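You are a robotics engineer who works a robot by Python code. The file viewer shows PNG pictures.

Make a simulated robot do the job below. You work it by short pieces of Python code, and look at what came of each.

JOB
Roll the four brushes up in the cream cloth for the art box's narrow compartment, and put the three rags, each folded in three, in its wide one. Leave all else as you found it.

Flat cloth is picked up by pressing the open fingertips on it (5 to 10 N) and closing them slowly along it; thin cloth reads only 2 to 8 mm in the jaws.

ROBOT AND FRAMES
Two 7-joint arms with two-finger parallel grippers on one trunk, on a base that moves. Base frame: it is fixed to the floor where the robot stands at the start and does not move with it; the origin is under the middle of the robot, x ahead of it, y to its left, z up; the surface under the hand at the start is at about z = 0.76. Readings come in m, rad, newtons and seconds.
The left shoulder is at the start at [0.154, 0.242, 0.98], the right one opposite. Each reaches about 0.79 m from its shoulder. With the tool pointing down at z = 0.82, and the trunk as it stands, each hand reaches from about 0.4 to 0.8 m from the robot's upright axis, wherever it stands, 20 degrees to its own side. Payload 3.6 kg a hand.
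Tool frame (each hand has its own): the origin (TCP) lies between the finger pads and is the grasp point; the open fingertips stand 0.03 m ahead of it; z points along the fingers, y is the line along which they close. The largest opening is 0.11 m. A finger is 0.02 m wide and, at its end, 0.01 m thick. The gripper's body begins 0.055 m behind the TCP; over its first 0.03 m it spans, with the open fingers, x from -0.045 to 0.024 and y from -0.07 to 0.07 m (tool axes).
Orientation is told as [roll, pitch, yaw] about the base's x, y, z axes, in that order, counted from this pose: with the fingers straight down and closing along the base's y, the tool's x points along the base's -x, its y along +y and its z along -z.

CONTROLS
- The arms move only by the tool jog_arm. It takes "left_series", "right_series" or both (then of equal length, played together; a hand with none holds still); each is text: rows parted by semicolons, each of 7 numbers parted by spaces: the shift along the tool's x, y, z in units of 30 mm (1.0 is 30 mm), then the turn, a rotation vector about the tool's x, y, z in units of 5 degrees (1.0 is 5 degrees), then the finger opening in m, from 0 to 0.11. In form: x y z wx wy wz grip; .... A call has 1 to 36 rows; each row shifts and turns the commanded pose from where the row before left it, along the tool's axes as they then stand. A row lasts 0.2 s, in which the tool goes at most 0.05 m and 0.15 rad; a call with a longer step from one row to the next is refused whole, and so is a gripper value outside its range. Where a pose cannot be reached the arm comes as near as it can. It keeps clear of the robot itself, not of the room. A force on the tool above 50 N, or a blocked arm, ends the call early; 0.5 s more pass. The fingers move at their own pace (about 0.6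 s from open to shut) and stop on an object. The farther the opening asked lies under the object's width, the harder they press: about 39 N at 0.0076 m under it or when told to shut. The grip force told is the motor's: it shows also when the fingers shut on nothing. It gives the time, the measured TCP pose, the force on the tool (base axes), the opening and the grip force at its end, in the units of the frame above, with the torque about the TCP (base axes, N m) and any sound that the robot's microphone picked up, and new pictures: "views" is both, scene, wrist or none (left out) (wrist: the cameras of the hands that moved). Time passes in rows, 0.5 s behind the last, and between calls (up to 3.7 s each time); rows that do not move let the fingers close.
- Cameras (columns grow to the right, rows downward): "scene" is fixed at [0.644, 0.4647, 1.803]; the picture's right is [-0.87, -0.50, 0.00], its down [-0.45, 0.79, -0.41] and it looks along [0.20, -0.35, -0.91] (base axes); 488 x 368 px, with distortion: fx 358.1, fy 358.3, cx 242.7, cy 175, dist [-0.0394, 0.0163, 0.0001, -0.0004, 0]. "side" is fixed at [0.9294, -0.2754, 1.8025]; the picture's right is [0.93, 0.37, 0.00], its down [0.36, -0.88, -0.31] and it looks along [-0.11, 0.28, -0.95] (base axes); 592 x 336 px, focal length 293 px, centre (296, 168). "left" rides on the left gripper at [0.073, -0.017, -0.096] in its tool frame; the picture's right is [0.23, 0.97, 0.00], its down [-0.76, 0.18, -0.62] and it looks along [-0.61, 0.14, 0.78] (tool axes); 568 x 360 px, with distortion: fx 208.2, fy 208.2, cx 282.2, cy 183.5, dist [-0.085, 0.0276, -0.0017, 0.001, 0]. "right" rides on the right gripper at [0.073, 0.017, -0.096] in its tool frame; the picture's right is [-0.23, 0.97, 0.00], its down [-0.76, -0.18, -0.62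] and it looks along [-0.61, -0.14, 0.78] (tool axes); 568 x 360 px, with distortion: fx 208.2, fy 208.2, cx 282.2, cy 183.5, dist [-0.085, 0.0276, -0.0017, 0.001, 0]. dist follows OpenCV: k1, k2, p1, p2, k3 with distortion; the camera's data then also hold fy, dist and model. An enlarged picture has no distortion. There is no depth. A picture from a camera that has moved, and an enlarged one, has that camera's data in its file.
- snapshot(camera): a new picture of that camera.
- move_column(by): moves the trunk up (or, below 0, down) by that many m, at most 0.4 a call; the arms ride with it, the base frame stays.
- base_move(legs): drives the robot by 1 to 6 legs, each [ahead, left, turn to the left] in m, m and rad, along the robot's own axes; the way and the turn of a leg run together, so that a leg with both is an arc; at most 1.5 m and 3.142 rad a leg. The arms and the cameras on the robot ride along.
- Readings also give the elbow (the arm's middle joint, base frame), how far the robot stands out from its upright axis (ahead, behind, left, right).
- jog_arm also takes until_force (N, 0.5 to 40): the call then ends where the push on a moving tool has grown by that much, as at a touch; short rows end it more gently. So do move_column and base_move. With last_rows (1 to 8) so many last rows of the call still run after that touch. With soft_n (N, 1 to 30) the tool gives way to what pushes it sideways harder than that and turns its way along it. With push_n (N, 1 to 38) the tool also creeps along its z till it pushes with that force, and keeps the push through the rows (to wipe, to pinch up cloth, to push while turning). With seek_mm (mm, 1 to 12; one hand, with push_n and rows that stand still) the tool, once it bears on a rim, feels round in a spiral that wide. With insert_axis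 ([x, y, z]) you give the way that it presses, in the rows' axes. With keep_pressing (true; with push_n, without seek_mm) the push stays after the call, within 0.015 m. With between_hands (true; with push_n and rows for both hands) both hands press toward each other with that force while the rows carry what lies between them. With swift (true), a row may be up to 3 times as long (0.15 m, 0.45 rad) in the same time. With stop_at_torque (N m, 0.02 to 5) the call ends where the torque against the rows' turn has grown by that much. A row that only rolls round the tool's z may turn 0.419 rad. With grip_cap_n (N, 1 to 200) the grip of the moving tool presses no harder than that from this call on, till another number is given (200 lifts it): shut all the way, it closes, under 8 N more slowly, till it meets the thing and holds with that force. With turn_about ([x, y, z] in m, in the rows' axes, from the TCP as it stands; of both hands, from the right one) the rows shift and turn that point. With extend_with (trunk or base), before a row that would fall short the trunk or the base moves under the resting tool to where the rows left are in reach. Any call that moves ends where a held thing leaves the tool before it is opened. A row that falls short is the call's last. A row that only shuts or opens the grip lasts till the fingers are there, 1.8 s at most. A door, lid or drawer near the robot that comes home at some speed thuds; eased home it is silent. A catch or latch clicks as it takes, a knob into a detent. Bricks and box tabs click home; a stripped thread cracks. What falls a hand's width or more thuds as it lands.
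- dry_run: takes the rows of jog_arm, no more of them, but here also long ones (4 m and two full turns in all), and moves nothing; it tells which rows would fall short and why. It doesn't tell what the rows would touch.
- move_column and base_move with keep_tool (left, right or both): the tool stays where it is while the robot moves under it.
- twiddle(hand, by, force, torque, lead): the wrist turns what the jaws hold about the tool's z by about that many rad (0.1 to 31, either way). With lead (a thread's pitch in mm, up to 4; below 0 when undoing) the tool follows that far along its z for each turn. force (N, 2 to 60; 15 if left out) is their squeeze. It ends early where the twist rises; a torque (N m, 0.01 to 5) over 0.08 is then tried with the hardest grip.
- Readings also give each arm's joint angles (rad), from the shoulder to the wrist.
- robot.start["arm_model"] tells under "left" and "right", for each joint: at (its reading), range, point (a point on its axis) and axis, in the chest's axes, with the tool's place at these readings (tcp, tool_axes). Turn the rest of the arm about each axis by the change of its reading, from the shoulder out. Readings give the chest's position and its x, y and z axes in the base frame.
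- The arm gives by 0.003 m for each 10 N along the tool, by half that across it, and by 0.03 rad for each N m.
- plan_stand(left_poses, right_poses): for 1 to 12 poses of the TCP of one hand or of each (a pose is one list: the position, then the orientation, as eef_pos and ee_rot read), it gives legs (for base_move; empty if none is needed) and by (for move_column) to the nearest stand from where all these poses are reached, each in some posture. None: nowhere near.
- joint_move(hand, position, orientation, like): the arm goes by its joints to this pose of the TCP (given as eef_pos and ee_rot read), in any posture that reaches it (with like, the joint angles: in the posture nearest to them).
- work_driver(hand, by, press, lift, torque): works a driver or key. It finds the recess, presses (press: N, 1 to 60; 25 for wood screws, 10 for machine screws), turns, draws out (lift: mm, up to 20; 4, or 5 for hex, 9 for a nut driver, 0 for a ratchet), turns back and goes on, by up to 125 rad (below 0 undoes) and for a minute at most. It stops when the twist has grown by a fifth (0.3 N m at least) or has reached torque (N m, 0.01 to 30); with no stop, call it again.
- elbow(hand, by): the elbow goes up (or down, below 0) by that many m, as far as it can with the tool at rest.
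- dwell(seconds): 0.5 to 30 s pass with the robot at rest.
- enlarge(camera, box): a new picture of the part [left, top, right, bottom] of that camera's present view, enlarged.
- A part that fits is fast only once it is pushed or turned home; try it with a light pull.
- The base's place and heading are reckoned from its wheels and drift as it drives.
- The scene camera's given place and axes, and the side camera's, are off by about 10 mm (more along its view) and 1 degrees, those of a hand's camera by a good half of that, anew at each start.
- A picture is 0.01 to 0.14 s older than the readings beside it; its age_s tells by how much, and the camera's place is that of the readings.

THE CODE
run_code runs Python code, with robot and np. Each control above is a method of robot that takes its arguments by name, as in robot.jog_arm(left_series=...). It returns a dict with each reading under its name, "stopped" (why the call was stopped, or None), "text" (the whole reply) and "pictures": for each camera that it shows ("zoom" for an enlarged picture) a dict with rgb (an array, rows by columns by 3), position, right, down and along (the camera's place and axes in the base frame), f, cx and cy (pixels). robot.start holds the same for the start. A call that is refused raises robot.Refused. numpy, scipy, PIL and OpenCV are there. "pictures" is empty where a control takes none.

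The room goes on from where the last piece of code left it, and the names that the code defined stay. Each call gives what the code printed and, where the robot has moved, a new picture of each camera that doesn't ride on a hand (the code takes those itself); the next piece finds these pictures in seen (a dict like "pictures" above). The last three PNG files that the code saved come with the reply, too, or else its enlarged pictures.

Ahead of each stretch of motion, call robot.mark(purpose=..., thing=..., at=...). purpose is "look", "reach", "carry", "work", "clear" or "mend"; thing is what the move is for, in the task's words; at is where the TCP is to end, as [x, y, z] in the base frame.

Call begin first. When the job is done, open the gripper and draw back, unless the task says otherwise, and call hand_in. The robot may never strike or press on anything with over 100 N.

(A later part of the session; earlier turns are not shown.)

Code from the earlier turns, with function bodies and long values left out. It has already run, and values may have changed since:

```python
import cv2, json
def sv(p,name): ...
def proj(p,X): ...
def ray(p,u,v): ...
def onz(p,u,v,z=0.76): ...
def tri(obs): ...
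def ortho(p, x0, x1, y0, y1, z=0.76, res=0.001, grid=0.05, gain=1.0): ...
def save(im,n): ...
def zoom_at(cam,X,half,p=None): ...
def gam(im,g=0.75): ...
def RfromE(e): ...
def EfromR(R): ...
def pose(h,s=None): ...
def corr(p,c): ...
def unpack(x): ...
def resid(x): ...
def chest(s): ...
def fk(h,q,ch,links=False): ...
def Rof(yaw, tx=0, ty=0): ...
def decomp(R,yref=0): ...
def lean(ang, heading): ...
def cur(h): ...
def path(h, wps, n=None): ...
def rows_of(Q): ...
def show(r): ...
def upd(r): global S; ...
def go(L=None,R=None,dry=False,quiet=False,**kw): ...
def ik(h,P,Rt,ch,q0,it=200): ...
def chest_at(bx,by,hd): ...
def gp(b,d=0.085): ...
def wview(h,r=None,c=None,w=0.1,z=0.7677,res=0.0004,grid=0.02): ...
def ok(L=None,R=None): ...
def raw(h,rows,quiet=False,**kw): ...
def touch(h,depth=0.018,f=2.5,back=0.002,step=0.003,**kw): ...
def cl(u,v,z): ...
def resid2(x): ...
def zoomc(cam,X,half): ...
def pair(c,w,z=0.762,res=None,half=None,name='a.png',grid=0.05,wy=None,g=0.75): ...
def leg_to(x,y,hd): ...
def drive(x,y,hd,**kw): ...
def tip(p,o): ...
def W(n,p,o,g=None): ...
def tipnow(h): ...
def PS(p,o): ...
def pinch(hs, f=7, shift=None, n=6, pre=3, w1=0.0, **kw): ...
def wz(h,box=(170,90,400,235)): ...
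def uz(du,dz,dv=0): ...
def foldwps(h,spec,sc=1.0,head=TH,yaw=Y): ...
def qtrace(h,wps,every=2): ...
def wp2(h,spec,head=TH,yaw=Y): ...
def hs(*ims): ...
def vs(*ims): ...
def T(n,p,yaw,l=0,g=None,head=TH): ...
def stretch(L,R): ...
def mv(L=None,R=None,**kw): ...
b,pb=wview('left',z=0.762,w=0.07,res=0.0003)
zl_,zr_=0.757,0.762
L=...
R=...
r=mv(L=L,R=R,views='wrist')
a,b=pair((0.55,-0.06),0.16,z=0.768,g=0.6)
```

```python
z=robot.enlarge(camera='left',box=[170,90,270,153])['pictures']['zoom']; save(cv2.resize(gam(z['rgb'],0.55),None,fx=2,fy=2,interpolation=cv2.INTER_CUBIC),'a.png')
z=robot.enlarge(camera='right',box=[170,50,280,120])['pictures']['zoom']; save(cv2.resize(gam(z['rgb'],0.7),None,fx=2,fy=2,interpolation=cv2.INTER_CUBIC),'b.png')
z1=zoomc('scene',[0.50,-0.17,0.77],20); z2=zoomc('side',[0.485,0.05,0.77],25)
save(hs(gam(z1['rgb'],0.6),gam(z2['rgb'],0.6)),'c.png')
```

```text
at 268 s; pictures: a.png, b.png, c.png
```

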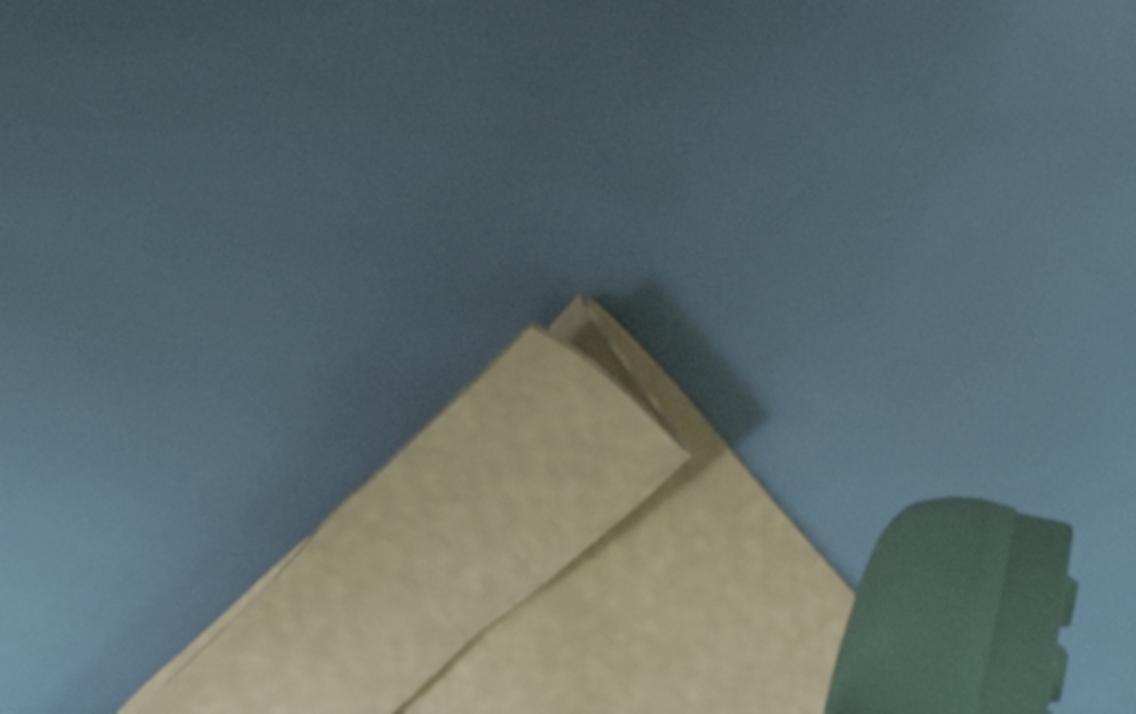

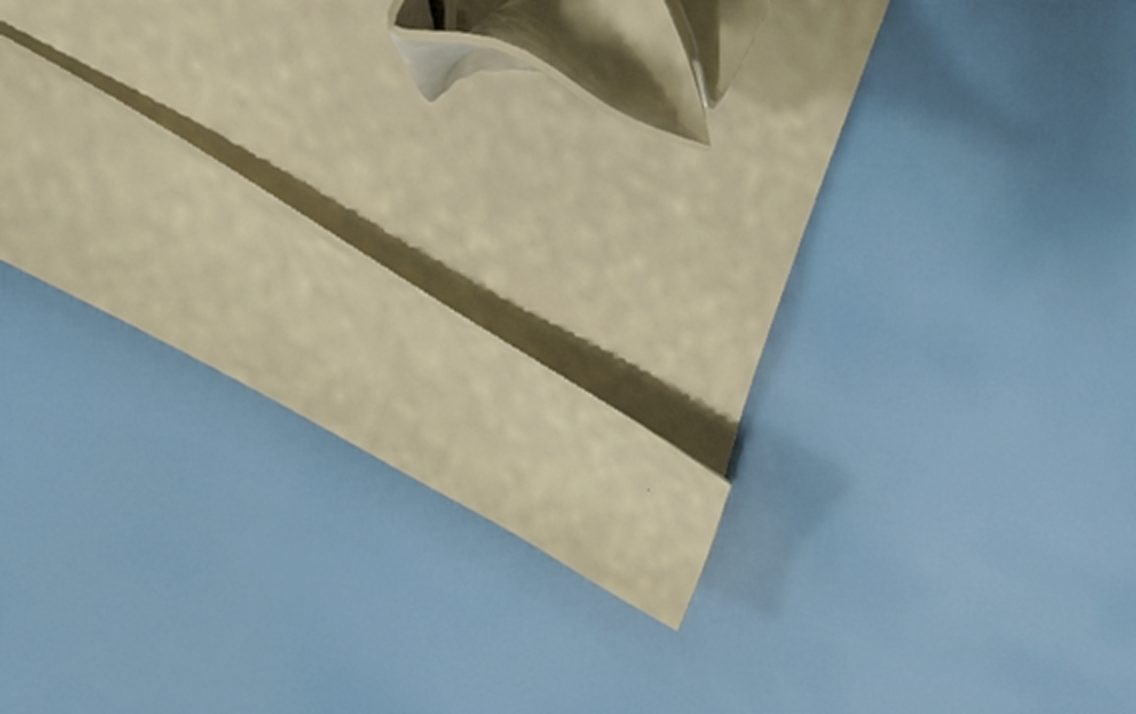

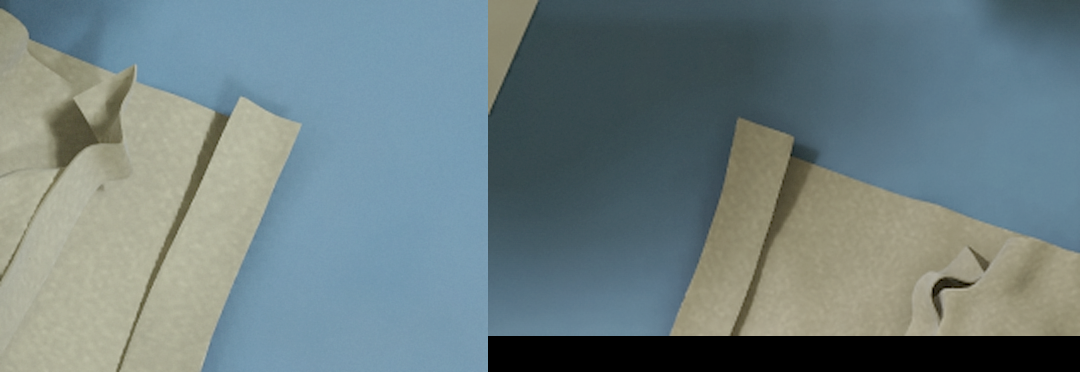

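```python
robot.mark(purpose='reach',thing='cream cloth',at=[0.468,0.033,0.79])
r=mv(L=[(10,[0.468,0.034,0.818],9,0.025)],R=[(10,[0.489,-0.155,0.822],-178,0.025)],views='wrist')
a,pa=wview('left',z=0.762,w=0.06,res=0.00025); b,pb=wview('right',z=0.767,w=0.06,res=0.00025); save(hs(a,b),'b.png')
save(hs(wz('left',(200,60,400,186)),wz('right',(200,80,400,206))),'a.png')
```

```text
t=270.3 stopped=None base [0.0429, -0.0587, 0.085]
  left [0.4682 0.0342 0.8181] [9.4 0.2 0.4] F [0.1, 0.1, -0.2] w 0.0259 gf 0.0 q [ 2.3   0.39 -1.83  2.15  2.24 -1.55  2.22]
  right [ 0.4892 -0.1542  0.822 ] [-178.4    0.1    0.2] F [0.4, -0.1, -0.2] w 0.0254 gf 0.0 q [ 2.06  0.7  -1.59  2.28 -2.07  1.89  1.02]
  > left joints allow a turn about the tool's z of: [5.934, -1.571] | right joints allow a turn about the tool's z of: [2.443, -4.189]
at 270 s; pictures: scene, side, b.png, a.png
```

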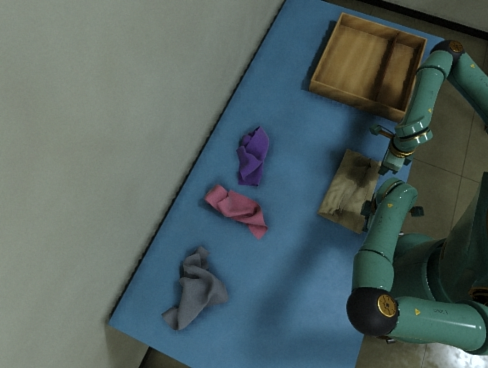

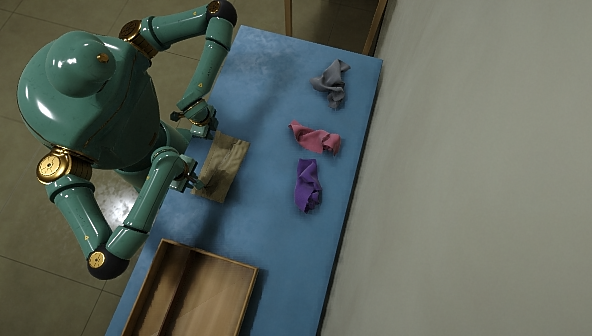

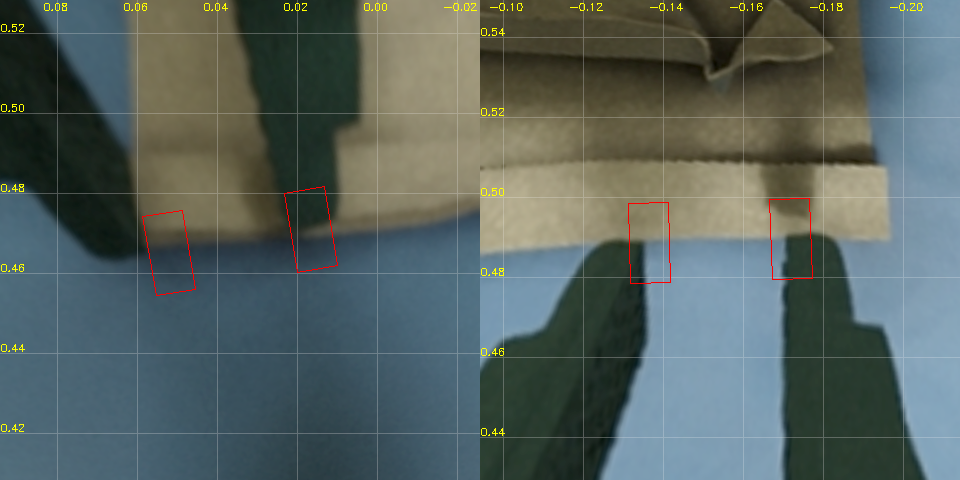

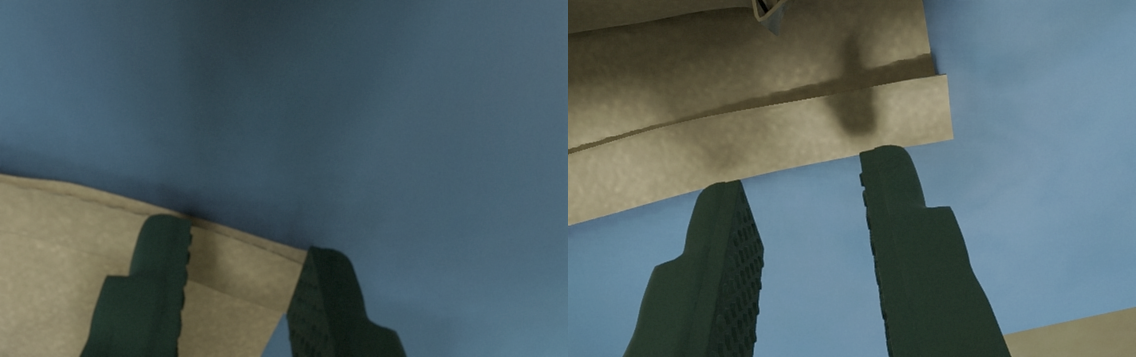

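```python
mv(L=[(4,[0.469,0.031,0.7925],6)],R=[(4,[0.4855,-0.163,0.7965])])
r=pinch(['left','right'],f=6,n=6,shift={'left':[0,-0.006],'right':[0,0.006]},views='wrist')
save(hs(wz('left'),wz('right')),'c.png')
tl=tipnow('left'); tr=tipnow('right'); print(tl,tr)
yl,yr=tl[1],tr[1]
L=[T(4,[0.478,yl,zl_+0.033],5,0),T(9,[0.525,yl+0.001,zl_+0.078],3,-4),T(14,[0.585,yl+0.003,zl_+0.076],0,-14),T(19,[0.627,yl+0.004,zl_+0.042],-2,-22)]
R=[T(4,[0.493,yr,zr_+0.030],-178,0),T(9,[0.535,yr+0.001,zr_+0.068],-179,-4),T(14,[0.585,yr+0.002,zr_+0.066],-180,-14),T(19,[0.618,yr+0.003,zr_+0.042],-181,-22)]
qtrace('left',L,6); qtrace('right',R,6)
robot.mark(purpose='work',thing='cream cloth',at=list(L[-1][1]))
r=mv(L=L,R=R,views='wrist')
save(hs(gam(r['pictures']['left']['rgb']),gam(r['pictures']['right']['rgb'])),'b.png')
a,b=pair((0.58,-0.06),0.16,z=0.775,g=0.6)
```

```text
t=272.0 stopped=None base [0.0429, -0.0587, 0.085]
  left [0.4698 0.0308 0.7922] [ 6.1 -0.4 -0.3] F [0.3, -0.4, 0.1] w 0.0248 gf 0.0 q [ 2.23  0.38 -1.85  2.16  2.13 -1.52  2.19]
  right [ 0.4855 -0.1631  0.7964] [-178.4    0.2    0.2] F [0.1, -0.2, -0.2] w 0.0254 gf 0.0 q [ 2.01  0.74 -1.63  2.31 -2.13  1.85  1.04]
  > left joints allow a turn about the tool's z of: [5.934, -1.745] | right joints allow a turn about the tool's z of: [2.443, -4.189]
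t=274.5 stopped=None base [0.0429, -0.0587, 0.085]
  left [0.4691 0.0251 0.7899] [ 6.1 -0.1 -0.5] F [-0.5, 0.3, 5.9] w 0.0019 gf 10.8 q [ 2.22  0.36 -1.86  2.15  2.13 -1.52  2.2 ]
  right [ 0.4851 -0.1569  0.7929] [-178.3   -0.1   -0. ] F [0.2, -1.3, 6.2] w 0.0032 gf 6.7 q [ 2.    0.71 -1.63  2.3  -2.14  1.85  1.06]
  > left joints allow a turn about the tool's z of: [5.934, -1.745] | right joints allow a turn about the tool's z of: [2.443, -4.189]
[0.4694 0.025  0.7599] [ 0.4851 -0.157   0.7629]
left 0 [ 2.22  0.36 -1.86  2.15  2.13 -1.52  2.2 ] 0.0 0.0
left 6 [ 2.31  0.37 -1.79  2.03  2.34 -1.62  2.06] 0.0 0.0
left 12 [ 2.26  0.3  -1.77  1.6   2.61 -1.83  1.76] 0.0 0.0
left 18 [ 2.11  0.09 -1.81  1.01  2.84 -2.12  1.5 ] 0.0 0.0
left 19 [ 2.1   0.08 -1.81  0.97  2.85 -2.13  1.49] 0.0001 0.0
right 0 [ 2.    0.71 -1.64  2.3  -2.15  1.85  1.06] 0.0 0.0
right 6 [ 2.1   0.71 -1.58  2.2  -2.03  1.92  0.93] 0.0 0.0
right 12 [ 2.15  0.62 -1.64  1.82 -1.91  2.01  0.61] 0.0 0.0
right 18 [ 2.12  0.45 -1.76  1.37 -1.84  2.13  0.28] 0.0 0.0
right 19 [ 2.12  0.44 -1.77  1.35 -1.83  2.14  0.26] 0.0 0.0
t=278.7 stopped=None base [0.0429, -0.0587, 0.085]
  left [0.6384 0.0292 0.8229] [-2.2 -1.8 22.2] F [-0.3, -0.7, 0.1] w 0.0019 gf 10.8 q [ 2.06  0.08 -1.74  0.97  2.81 -2.17  1.52]
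  right [ 0.6286 -0.1531  0.8299] [-180.6   -1.8   22. ] F [0.1, 0.4, -0.2] w 0.0032 gf 7.1 q [ 2.11  0.44 -1.76  1.36 -1.84  2.13  0.26]
  > left joints allow a turn about the tool's z of: [5.061, -1.396] | right joints allow a turn about the tool's z of: [3.142, -3.142]
at 279 s; pictures: scene, side, c.png, b.png, a.png
```

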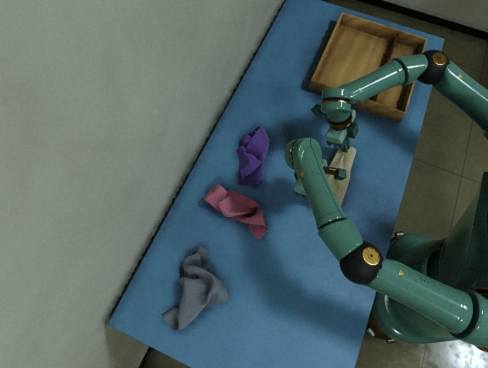

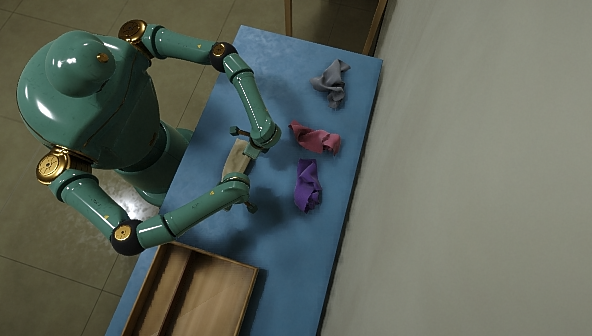

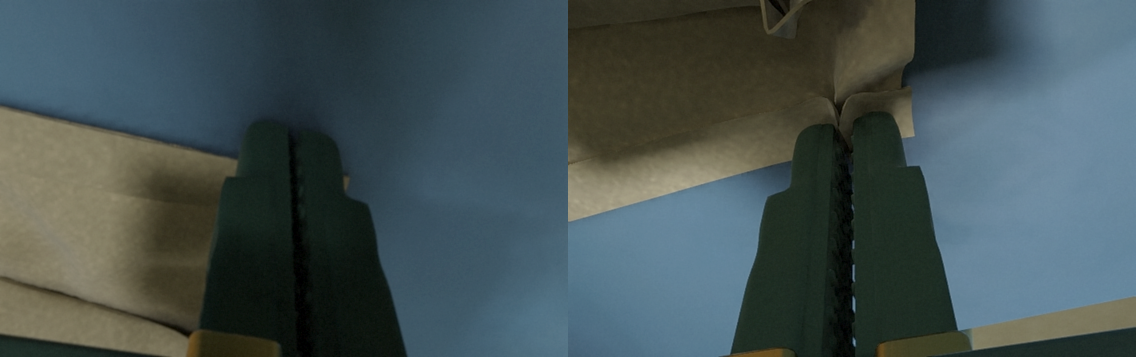

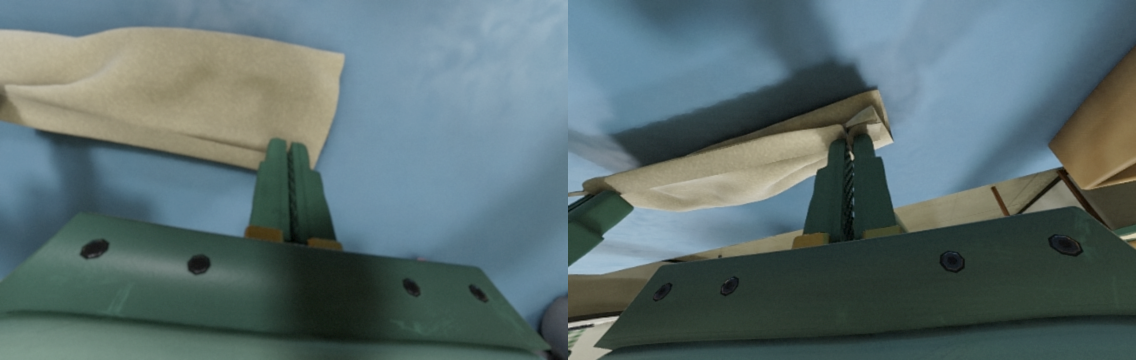

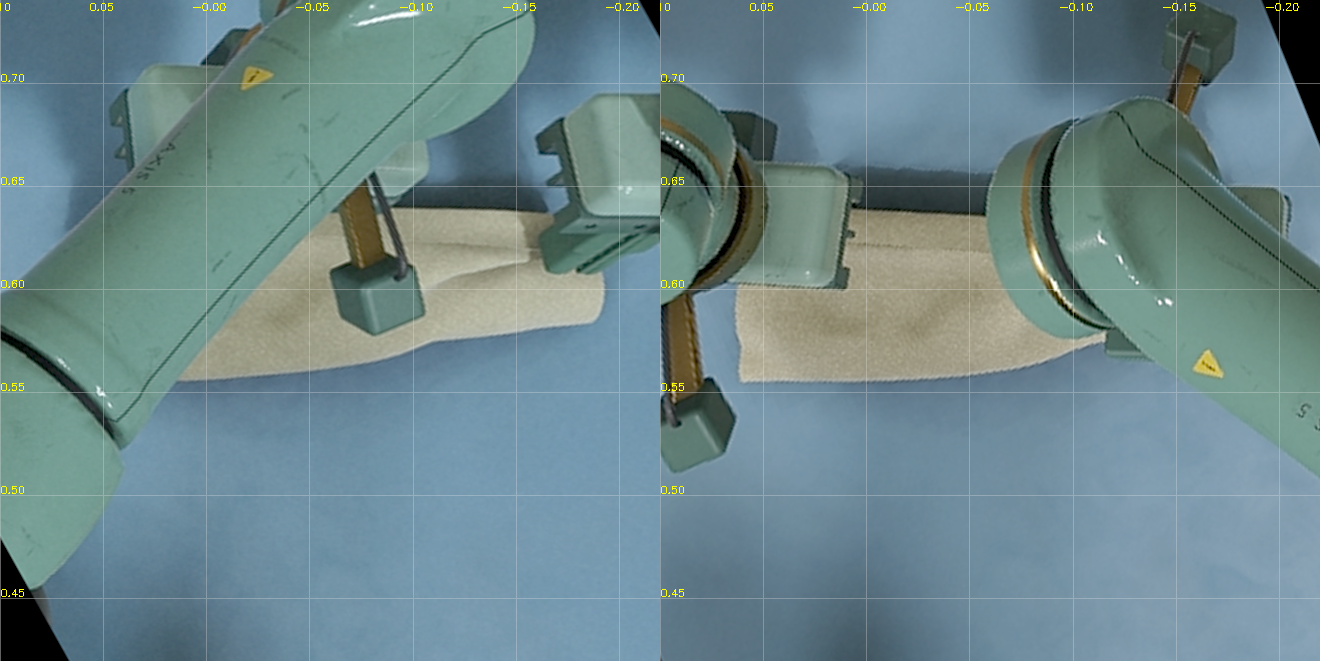

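```python
L=[T(5,[0.642,0.031,zl_+0.016],-3,-18),T(7,[0.643,0.033,zl_+0.016],-3,-18,0.022),T(11,[0.662,0.04,zl_+0.055],-5,-8,0.025),T(20,[0.60,0.19,zl_+0.10],-60,0,0.03)]
R=[T(5,[0.638,-0.153,zr_+0.018],-181,-22),T(7,[0.639,-0.155,zr_+0.018],-181,-22,0.022),T(11,[0.658,-0.16,zr_+0.055],-176,-10,0.025),T(20,[0.62,-0.25,zr_+0.11],-125,0,0.05)]
r=mv(L=L,R=R,views='wrist')
save(hs(gam(r['pictures']['left']['rgb']),gam(r['pictures']['right']['rgb'])),'b.png')
a,b=pair((0.60,-0.06),0.16,z=0.772,g=0.6)
```

```text
t=283.5 stopped=None base [0.0429, -0.0587, 0.085]
  left [0.6004 0.1905 0.8868] [-59.8  -0.1  -0.1] F [0.3, -0.4, -0.4] w 0.0278 gf 0.2 q [ 2.01  0.72 -1.37  1.73  2.48 -2.27  0.72]
  right [ 0.6202 -0.2499  0.9016] [-125.2    0.2    0.1] F [0.1, -0.1, -0.4] w 0.051 gf 0.1 q [ 2.37  0.84 -1.79  1.8  -1.91  1.96 -0.58]
  > left joints allow a turn about the tool's z of: [4.189, -2.967] | right joints allow a turn about the tool's z of: [4.014, -2.443]
at 284 s; pictures: scene, side, b.png, a.png
```

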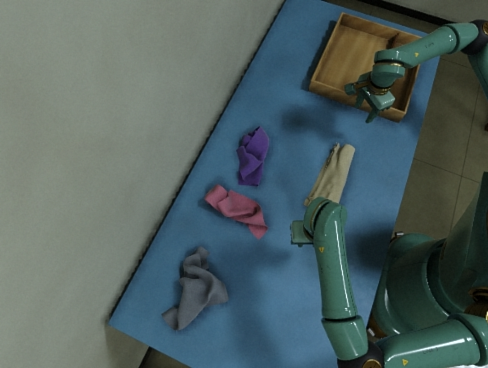

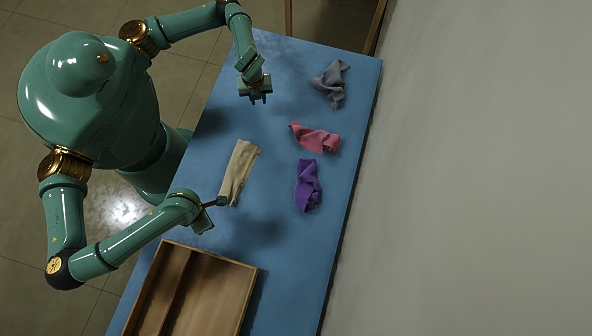

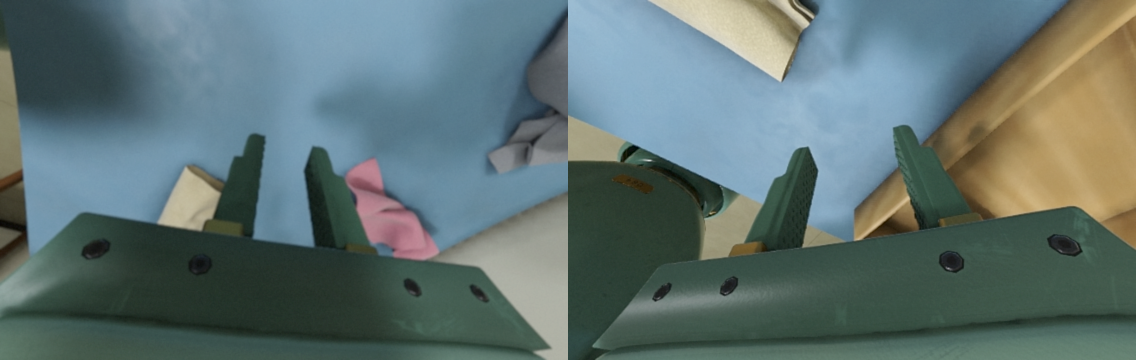

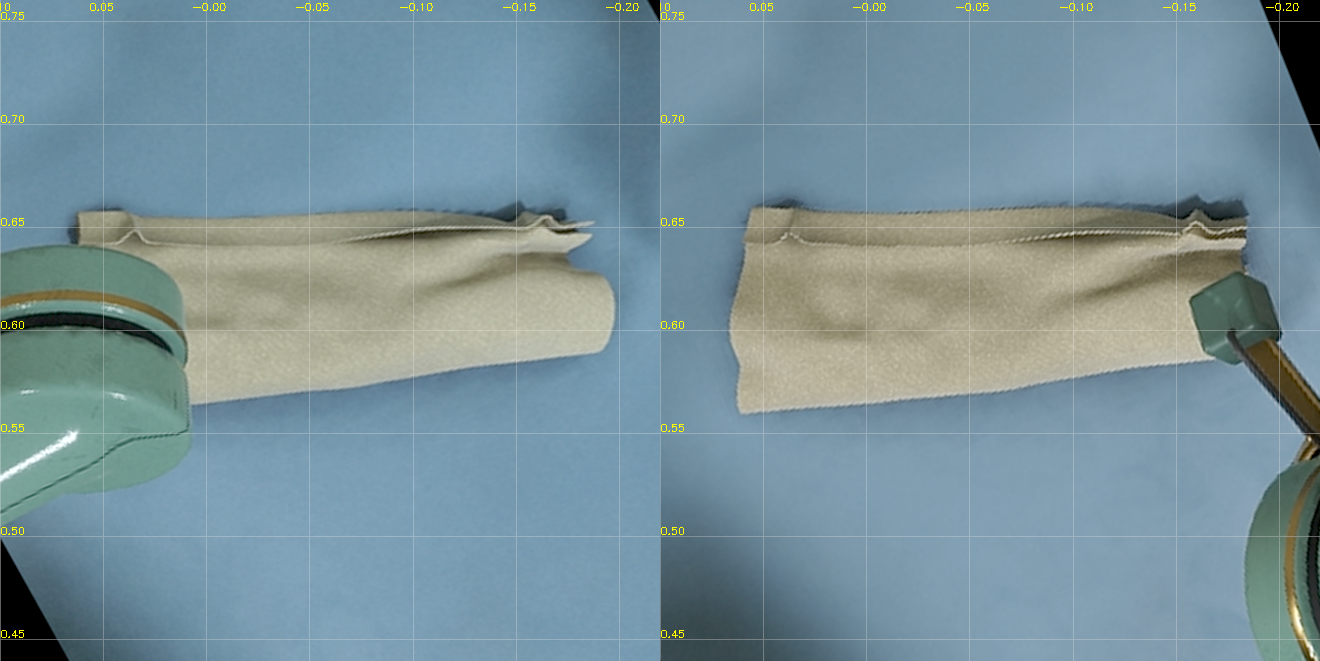

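```python
z=robot.enlarge(camera='right',box=[160,0,290,90])['pictures']['zoom']; save(cv2.resize(gam(z['rgb'],0.7),None,fx=2,fy=2,interpolation=cv2.INTER_CUBIC),'b.png')
z=robot.enlarge(camera='left',box=[150,150,250,213])['pictures']['zoom']; save(cv2.resize(gam(z['rgb'],0.55),None,fx=2,fy=2,interpolation=cv2.INTER_CUBIC),'a.png')
z1=zoomc('scene',[0.63,-0.14,0.77],24); z2=zoomc('side',[0.62,0.02,0.77],30)
save(cv2.resize(hs(gam(z1['rgb'],0.6),gam(z2['rgb'],0.6)),None,fx=1.3,fy=1.3,interpolation=cv2.INTER_CUBIC),'c.png')
```

```text
at 284 s; pictures: b.png, a.png, c.png
```

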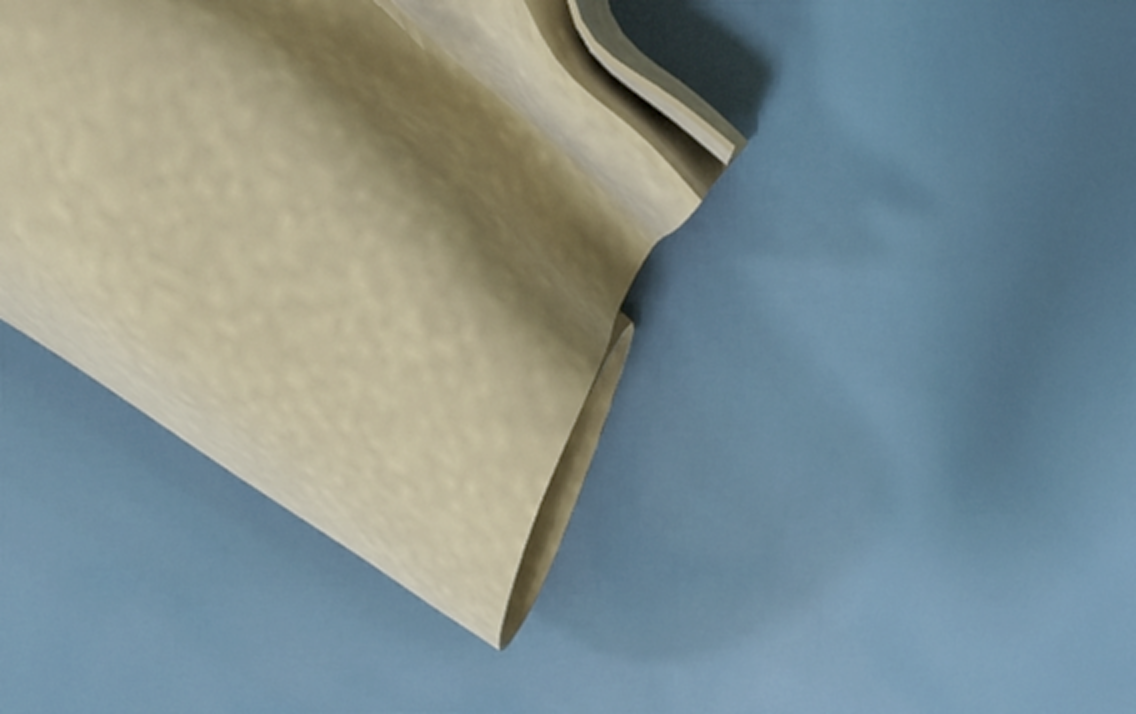

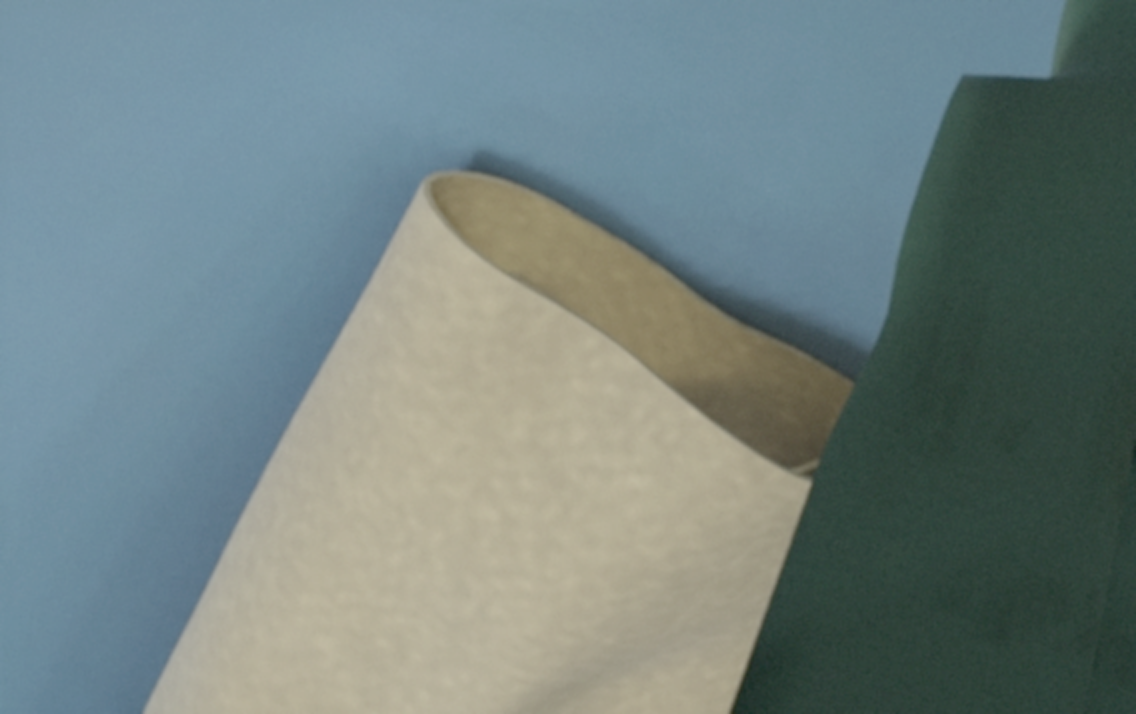

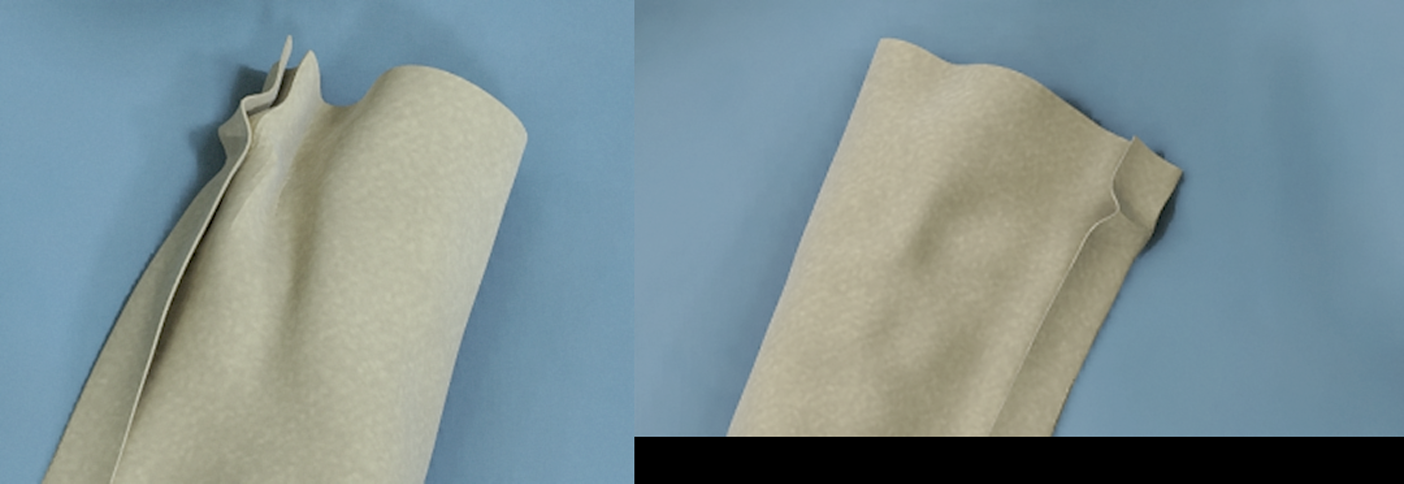

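```python
robot.mark(purpose='reach',thing='roll of brushes',at=[0.598,-0.058,0.795])
r=mv(R=[(9,[0.60,-0.07,0.86],-85,0.06),(12,[0.599,-0.058,0.83])],L=[(8,[0.58,0.24,0.89],-60)],views='wrist')
b,pb=wview('right',z=0.772,w=0.08,res=0.0003); save(hs(b,gam(pb['rgb'])),'b.png')
```

```text
t=286.3 stopped=None base [0.0429, -0.0587, 0.085]
  left [0.5802 0.2399 0.8903] [-60.3  -0.1  -0.1] F [0.4, 0.0, -0.1] w 0.0278 gf 0.1 q [ 2.    0.87 -1.33  1.81  2.52 -2.32  0.67]
  right [ 0.5991 -0.0572  0.829 ] [-85.1  -0.2  -0.2] F [0.1, -0.1, -0.2] w 0.0581 gf 0.0 q [ 2.17  0.33 -1.75  1.67 -1.91  1.74 -0.8 ]
  > left joints allow a turn about the tool's z of: [4.014, -2.967] | right joints allow a turn about the tool's z of: [4.189, -2.094]
at 286 s; pictures: scene, side, b.png
```

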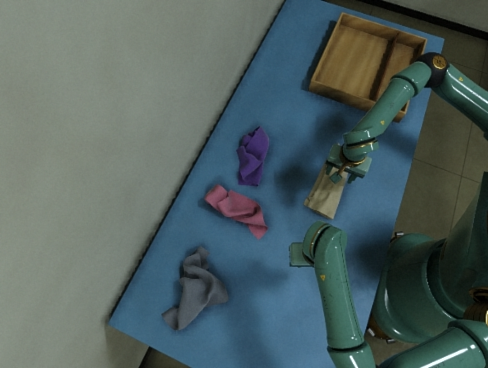

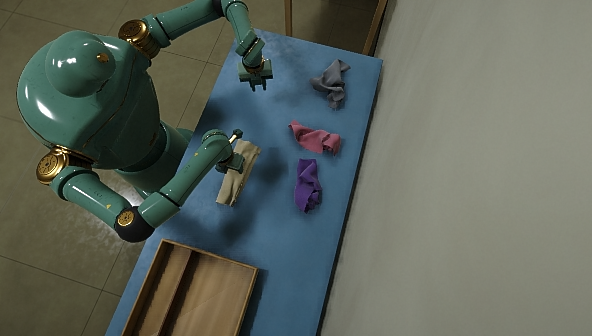

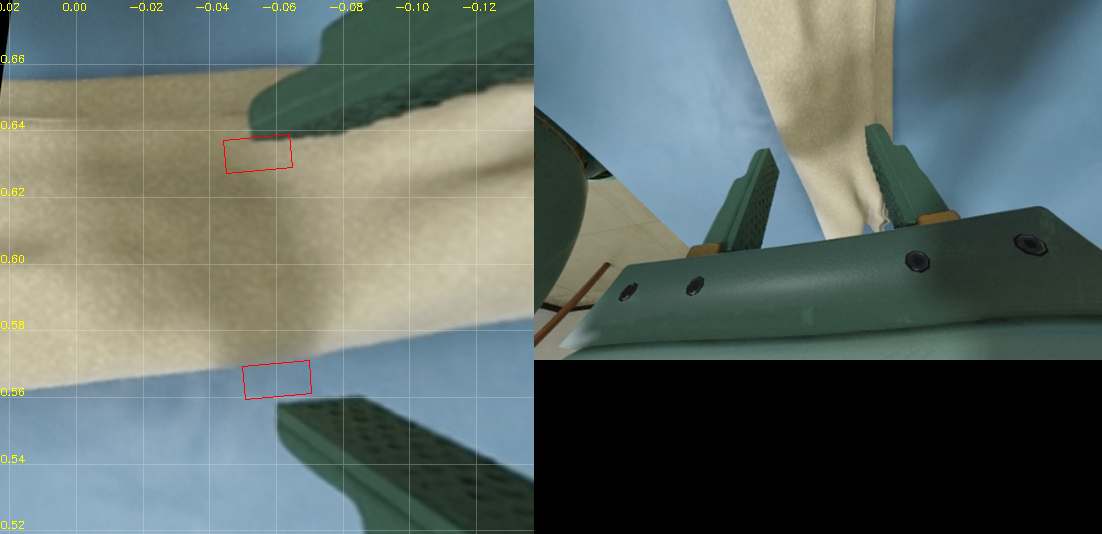

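```python
r=mv(R=[(3,[0.598,-0.058,0.815],-85,0.068)])
r=mv(R=[(6,[0.598,-0.058,0.7955])],until_force=2.5)
if not r['stopped']:
    r=raw('right',[[0,0.0001*(-1)**i,0,0,0,0,w] for i,w in enumerate((0.062,0.056,0.05,0.044,0.038,0.032,0.027,0.027,0.027,0.027))],grip_cap_n=3.5,views='wrist')
    save(hs(gam(r['pictures']['right']['rgb']),wz('right')),'b.png')
a,b=pair((0.60,-0.06),0.16,z=0.772,g=0.6)
```

```text
t=287.5 stopped=None base [0.0429, -0.0587, 0.085]
  left [0.5802 0.2397 0.8903] [-60.3  -0.1  -0.1] F [0.3, -0.2, -0.4] w 0.0278 gf 0.0 q [ 2.    0.87 -1.33  1.81  2.52 -2.32  0.67]
  right [ 0.5985 -0.0589  0.8161] [-85.1   0.3   0.1] F [0.1, -0.2, -0.1] w 0.0691 gf 0.0 q [ 2.14  0.34 -1.75  1.68 -1.92  1.72 -0.78]
  > right joints allow a turn about the tool's z of: [4.189, -2.269]
t=289.1 stopped=None base [0.0429, -0.0587, 0.085]
  left [0.5802 0.2398 0.8902] [-60.3  -0.1  -0.1] F [0.1, -0.3, -0.1] w 0.0278 gf 0.1 q [ 2.    0.87 -1.33  1.81  2.52 -2.32  0.67]
  right [ 0.5981 -0.0578  0.7956] [-85.1   0.3   0.1] F [0.1, -0.2, -0.2] w 0.0691 gf 0.1 q [ 2.11  0.33 -1.77  1.68 -1.95  1.69 -0.76]
  > right joints allow a turn about the tool's z of: [4.189, -2.269]
t=292.7 stopped=None base [0.0429, -0.0587, 0.085]
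  left [0.5802 0.2399 0.8902] [-60.3  -0.1  -0.1] F [0.2, -0.1, -0.2] w 0.0278 gf 0.1 q [ 2.    0.87 -1.33  1.81  2.52 -2.32  0.67]
  right [ 0.5978 -0.0577  0.7954] [-85.1  -0.2   0.2] F [0.3, 0.2, 0.9] w 0.04 gf 2.5 q [ 2.11  0.33 -1.77  1.68 -1.95  1.69 -0.76]
  > right joints allow a turn about the tool's z of: [4.189, -2.269]
at 293 s; pictures: scene, side, b.png, a.png
```

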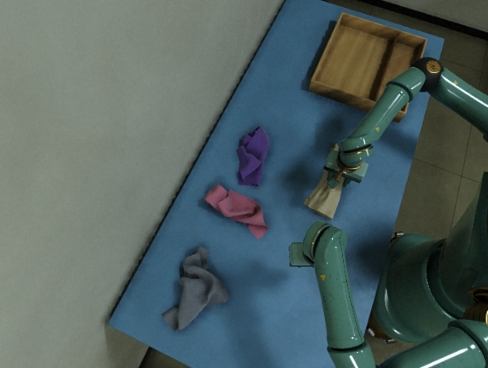

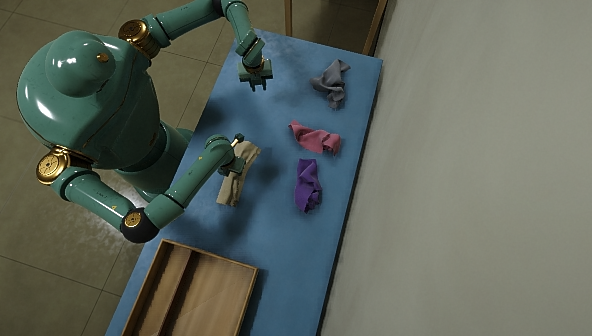

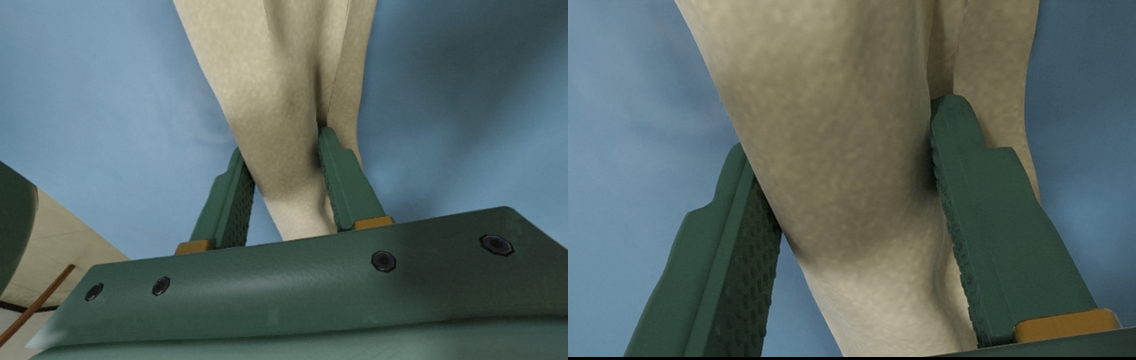

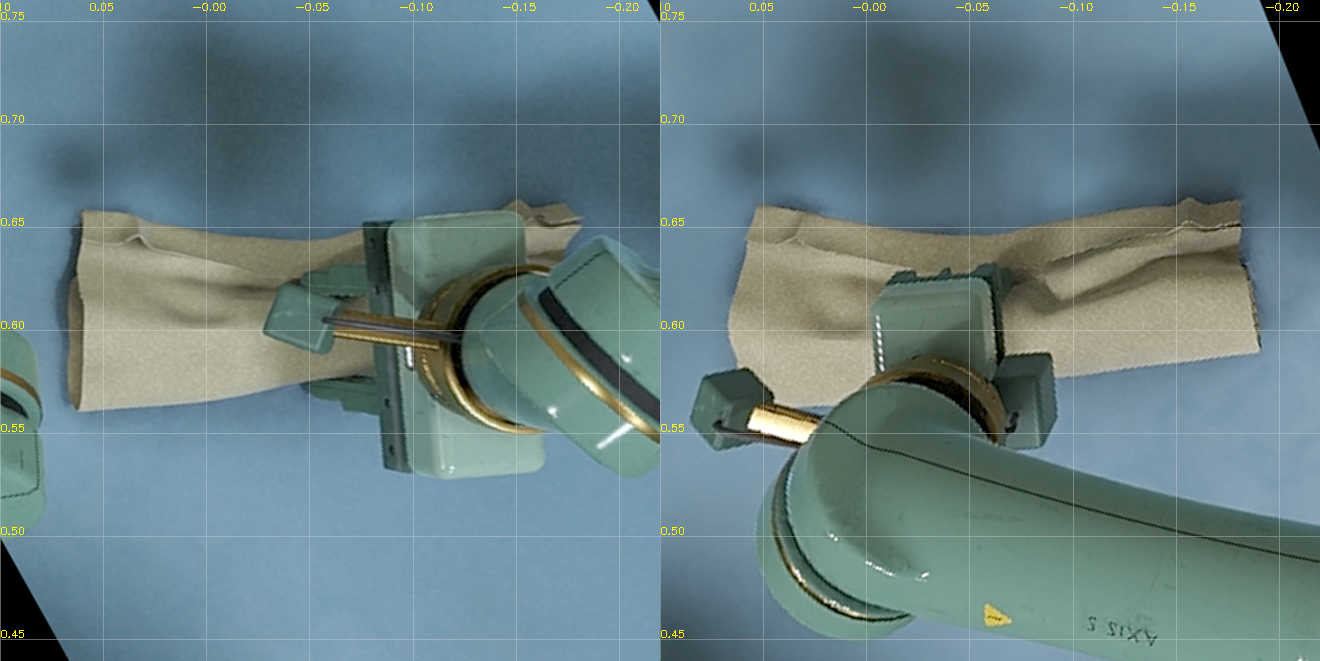

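```python
robot.mark(purpose='carry',thing='roll of brushes',at=[0.57,-0.54,0.805])
p=pose('right')[0]
r=mv(R=[(6,p+[0,0,0.02]),(8,None)],views='wrist',grip_cap_n=4)
print(r.get('right_mean force'))
save(hs(gam(r['pictures']['right']['rgb']),gam(robot.snapshot(camera='left')['pictures']['left']['rgb'])),'b.png')
a,b=pair((0.60,-0.06),0.16,z=0.79,g=0.6)
```

```text
t=294.7 stopped=None base [0.0429, -0.0587, 0.085]
  left [0.5802 0.2398 0.8903] [-60.3  -0.1  -0.1] F [0.0, -0.2, -0.2] w 0.0278 gf 0.1 q [ 2.    0.87 -1.33  1.81  2.52 -2.32  0.67]
  right [ 0.5974 -0.0572  0.8153] [-85.1  -0.1  -0. ] F [-0.1, -0.4, -0.7] w 0.0278 gf 3.3 q [ 2.15  0.33 -1.76  1.68 -1.92  1.72 -0.78]
  > right joints allow a turn about the tool's z of: [4.189, -2.269]
[0.07, -0.12, -0.67]
at 295 s; pictures: scene, side, b.png, a.png
```

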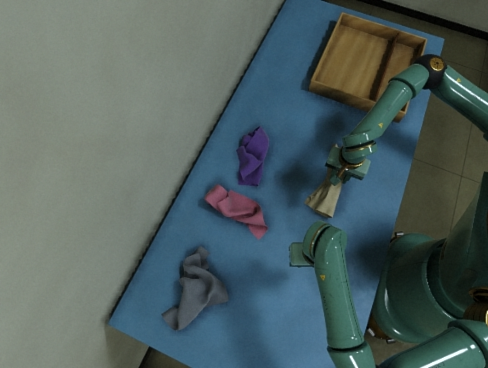

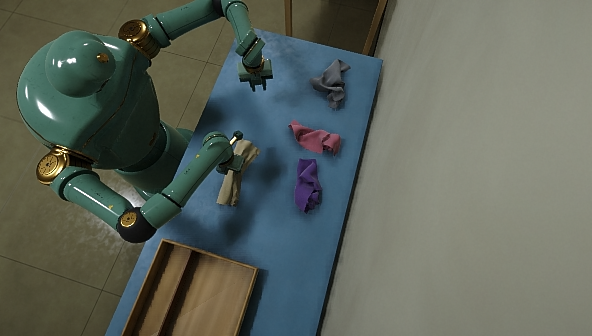

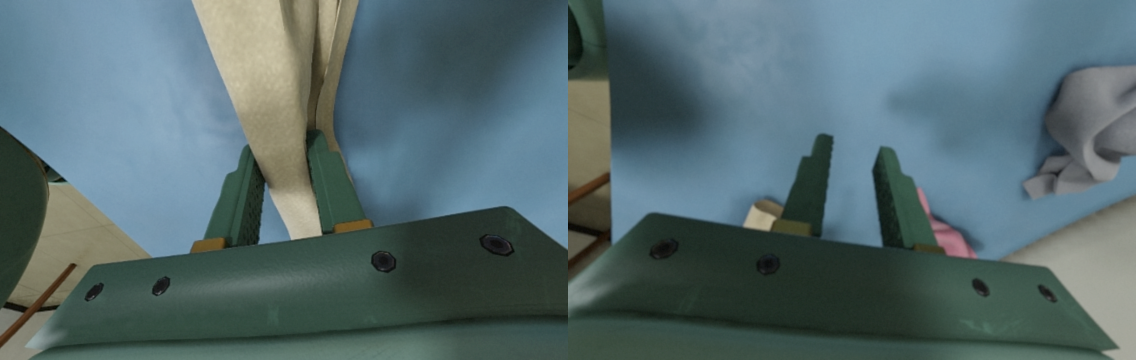

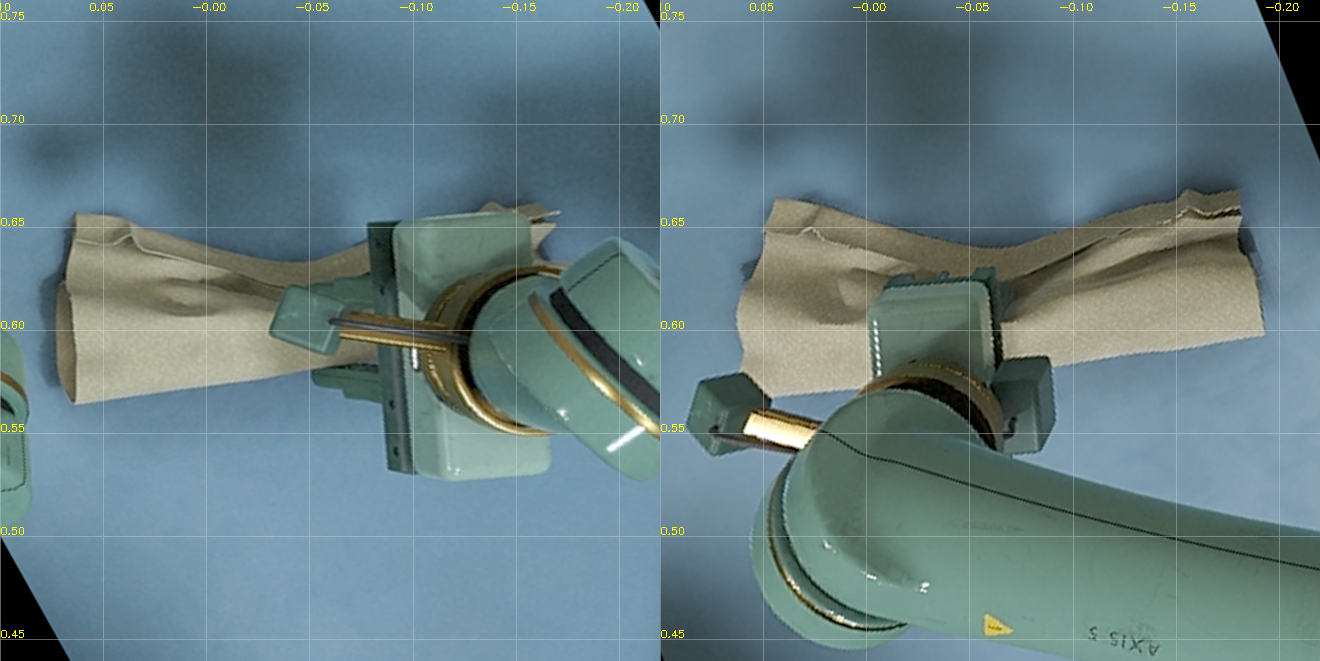

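```python
p=pose('right')[0]
r=mv(R=[(2,p+[0,0,0.004],None,0.022),(10,[0.585,-0.075,0.895]),(12,None)],views='wrist')
print(r.get('right_mean force'))
save(hs(gam(r['pictures']['right']['rgb']),gam(robot.snapshot(camera='left')['pictures']['left']['rgb'])),'b.png')
z1=zoomc('scene',[0.59,-0.06,0.85],55); z2=zoomc('side',[0.59,-0.07,0.85],62)
save(cv2.resize(gam(z1['rgb'],0.6),None,fx=2,fy=2,interpolation=cv2.INTER_CUBIC),'a.png');save(cv2.resize(gam(z2['rgb'],0.6),None,fx=2,fy=2,interpolation=cv2.INTER_CUBIC),'c.png')
```

```text
t=297.8 stopped=None base [0.0429, -0.0587, 0.085]
  left [0.5802 0.2398 0.8902] [-60.3  -0.1  -0.1] F [0.2, -0.2, -0.1] w 0.0278 gf 0.1 q [ 2.    0.87 -1.33  1.81  2.52 -2.32  0.67]
  right [ 0.5851 -0.0761  0.8946] [-85.1  -0.1  -0. ] F [0.1, -0.1, -0.7] w 0.0278 gf 3.4 q [ 2.31  0.39 -1.7   1.72 -1.83  1.86 -0.86]
  > right joints allow a turn about the tool's z of: [4.363, -2.094]
[0.01, -0.19, -0.66]
at 298 s; pictures: scene, side, b.png, a.png, c.png
```

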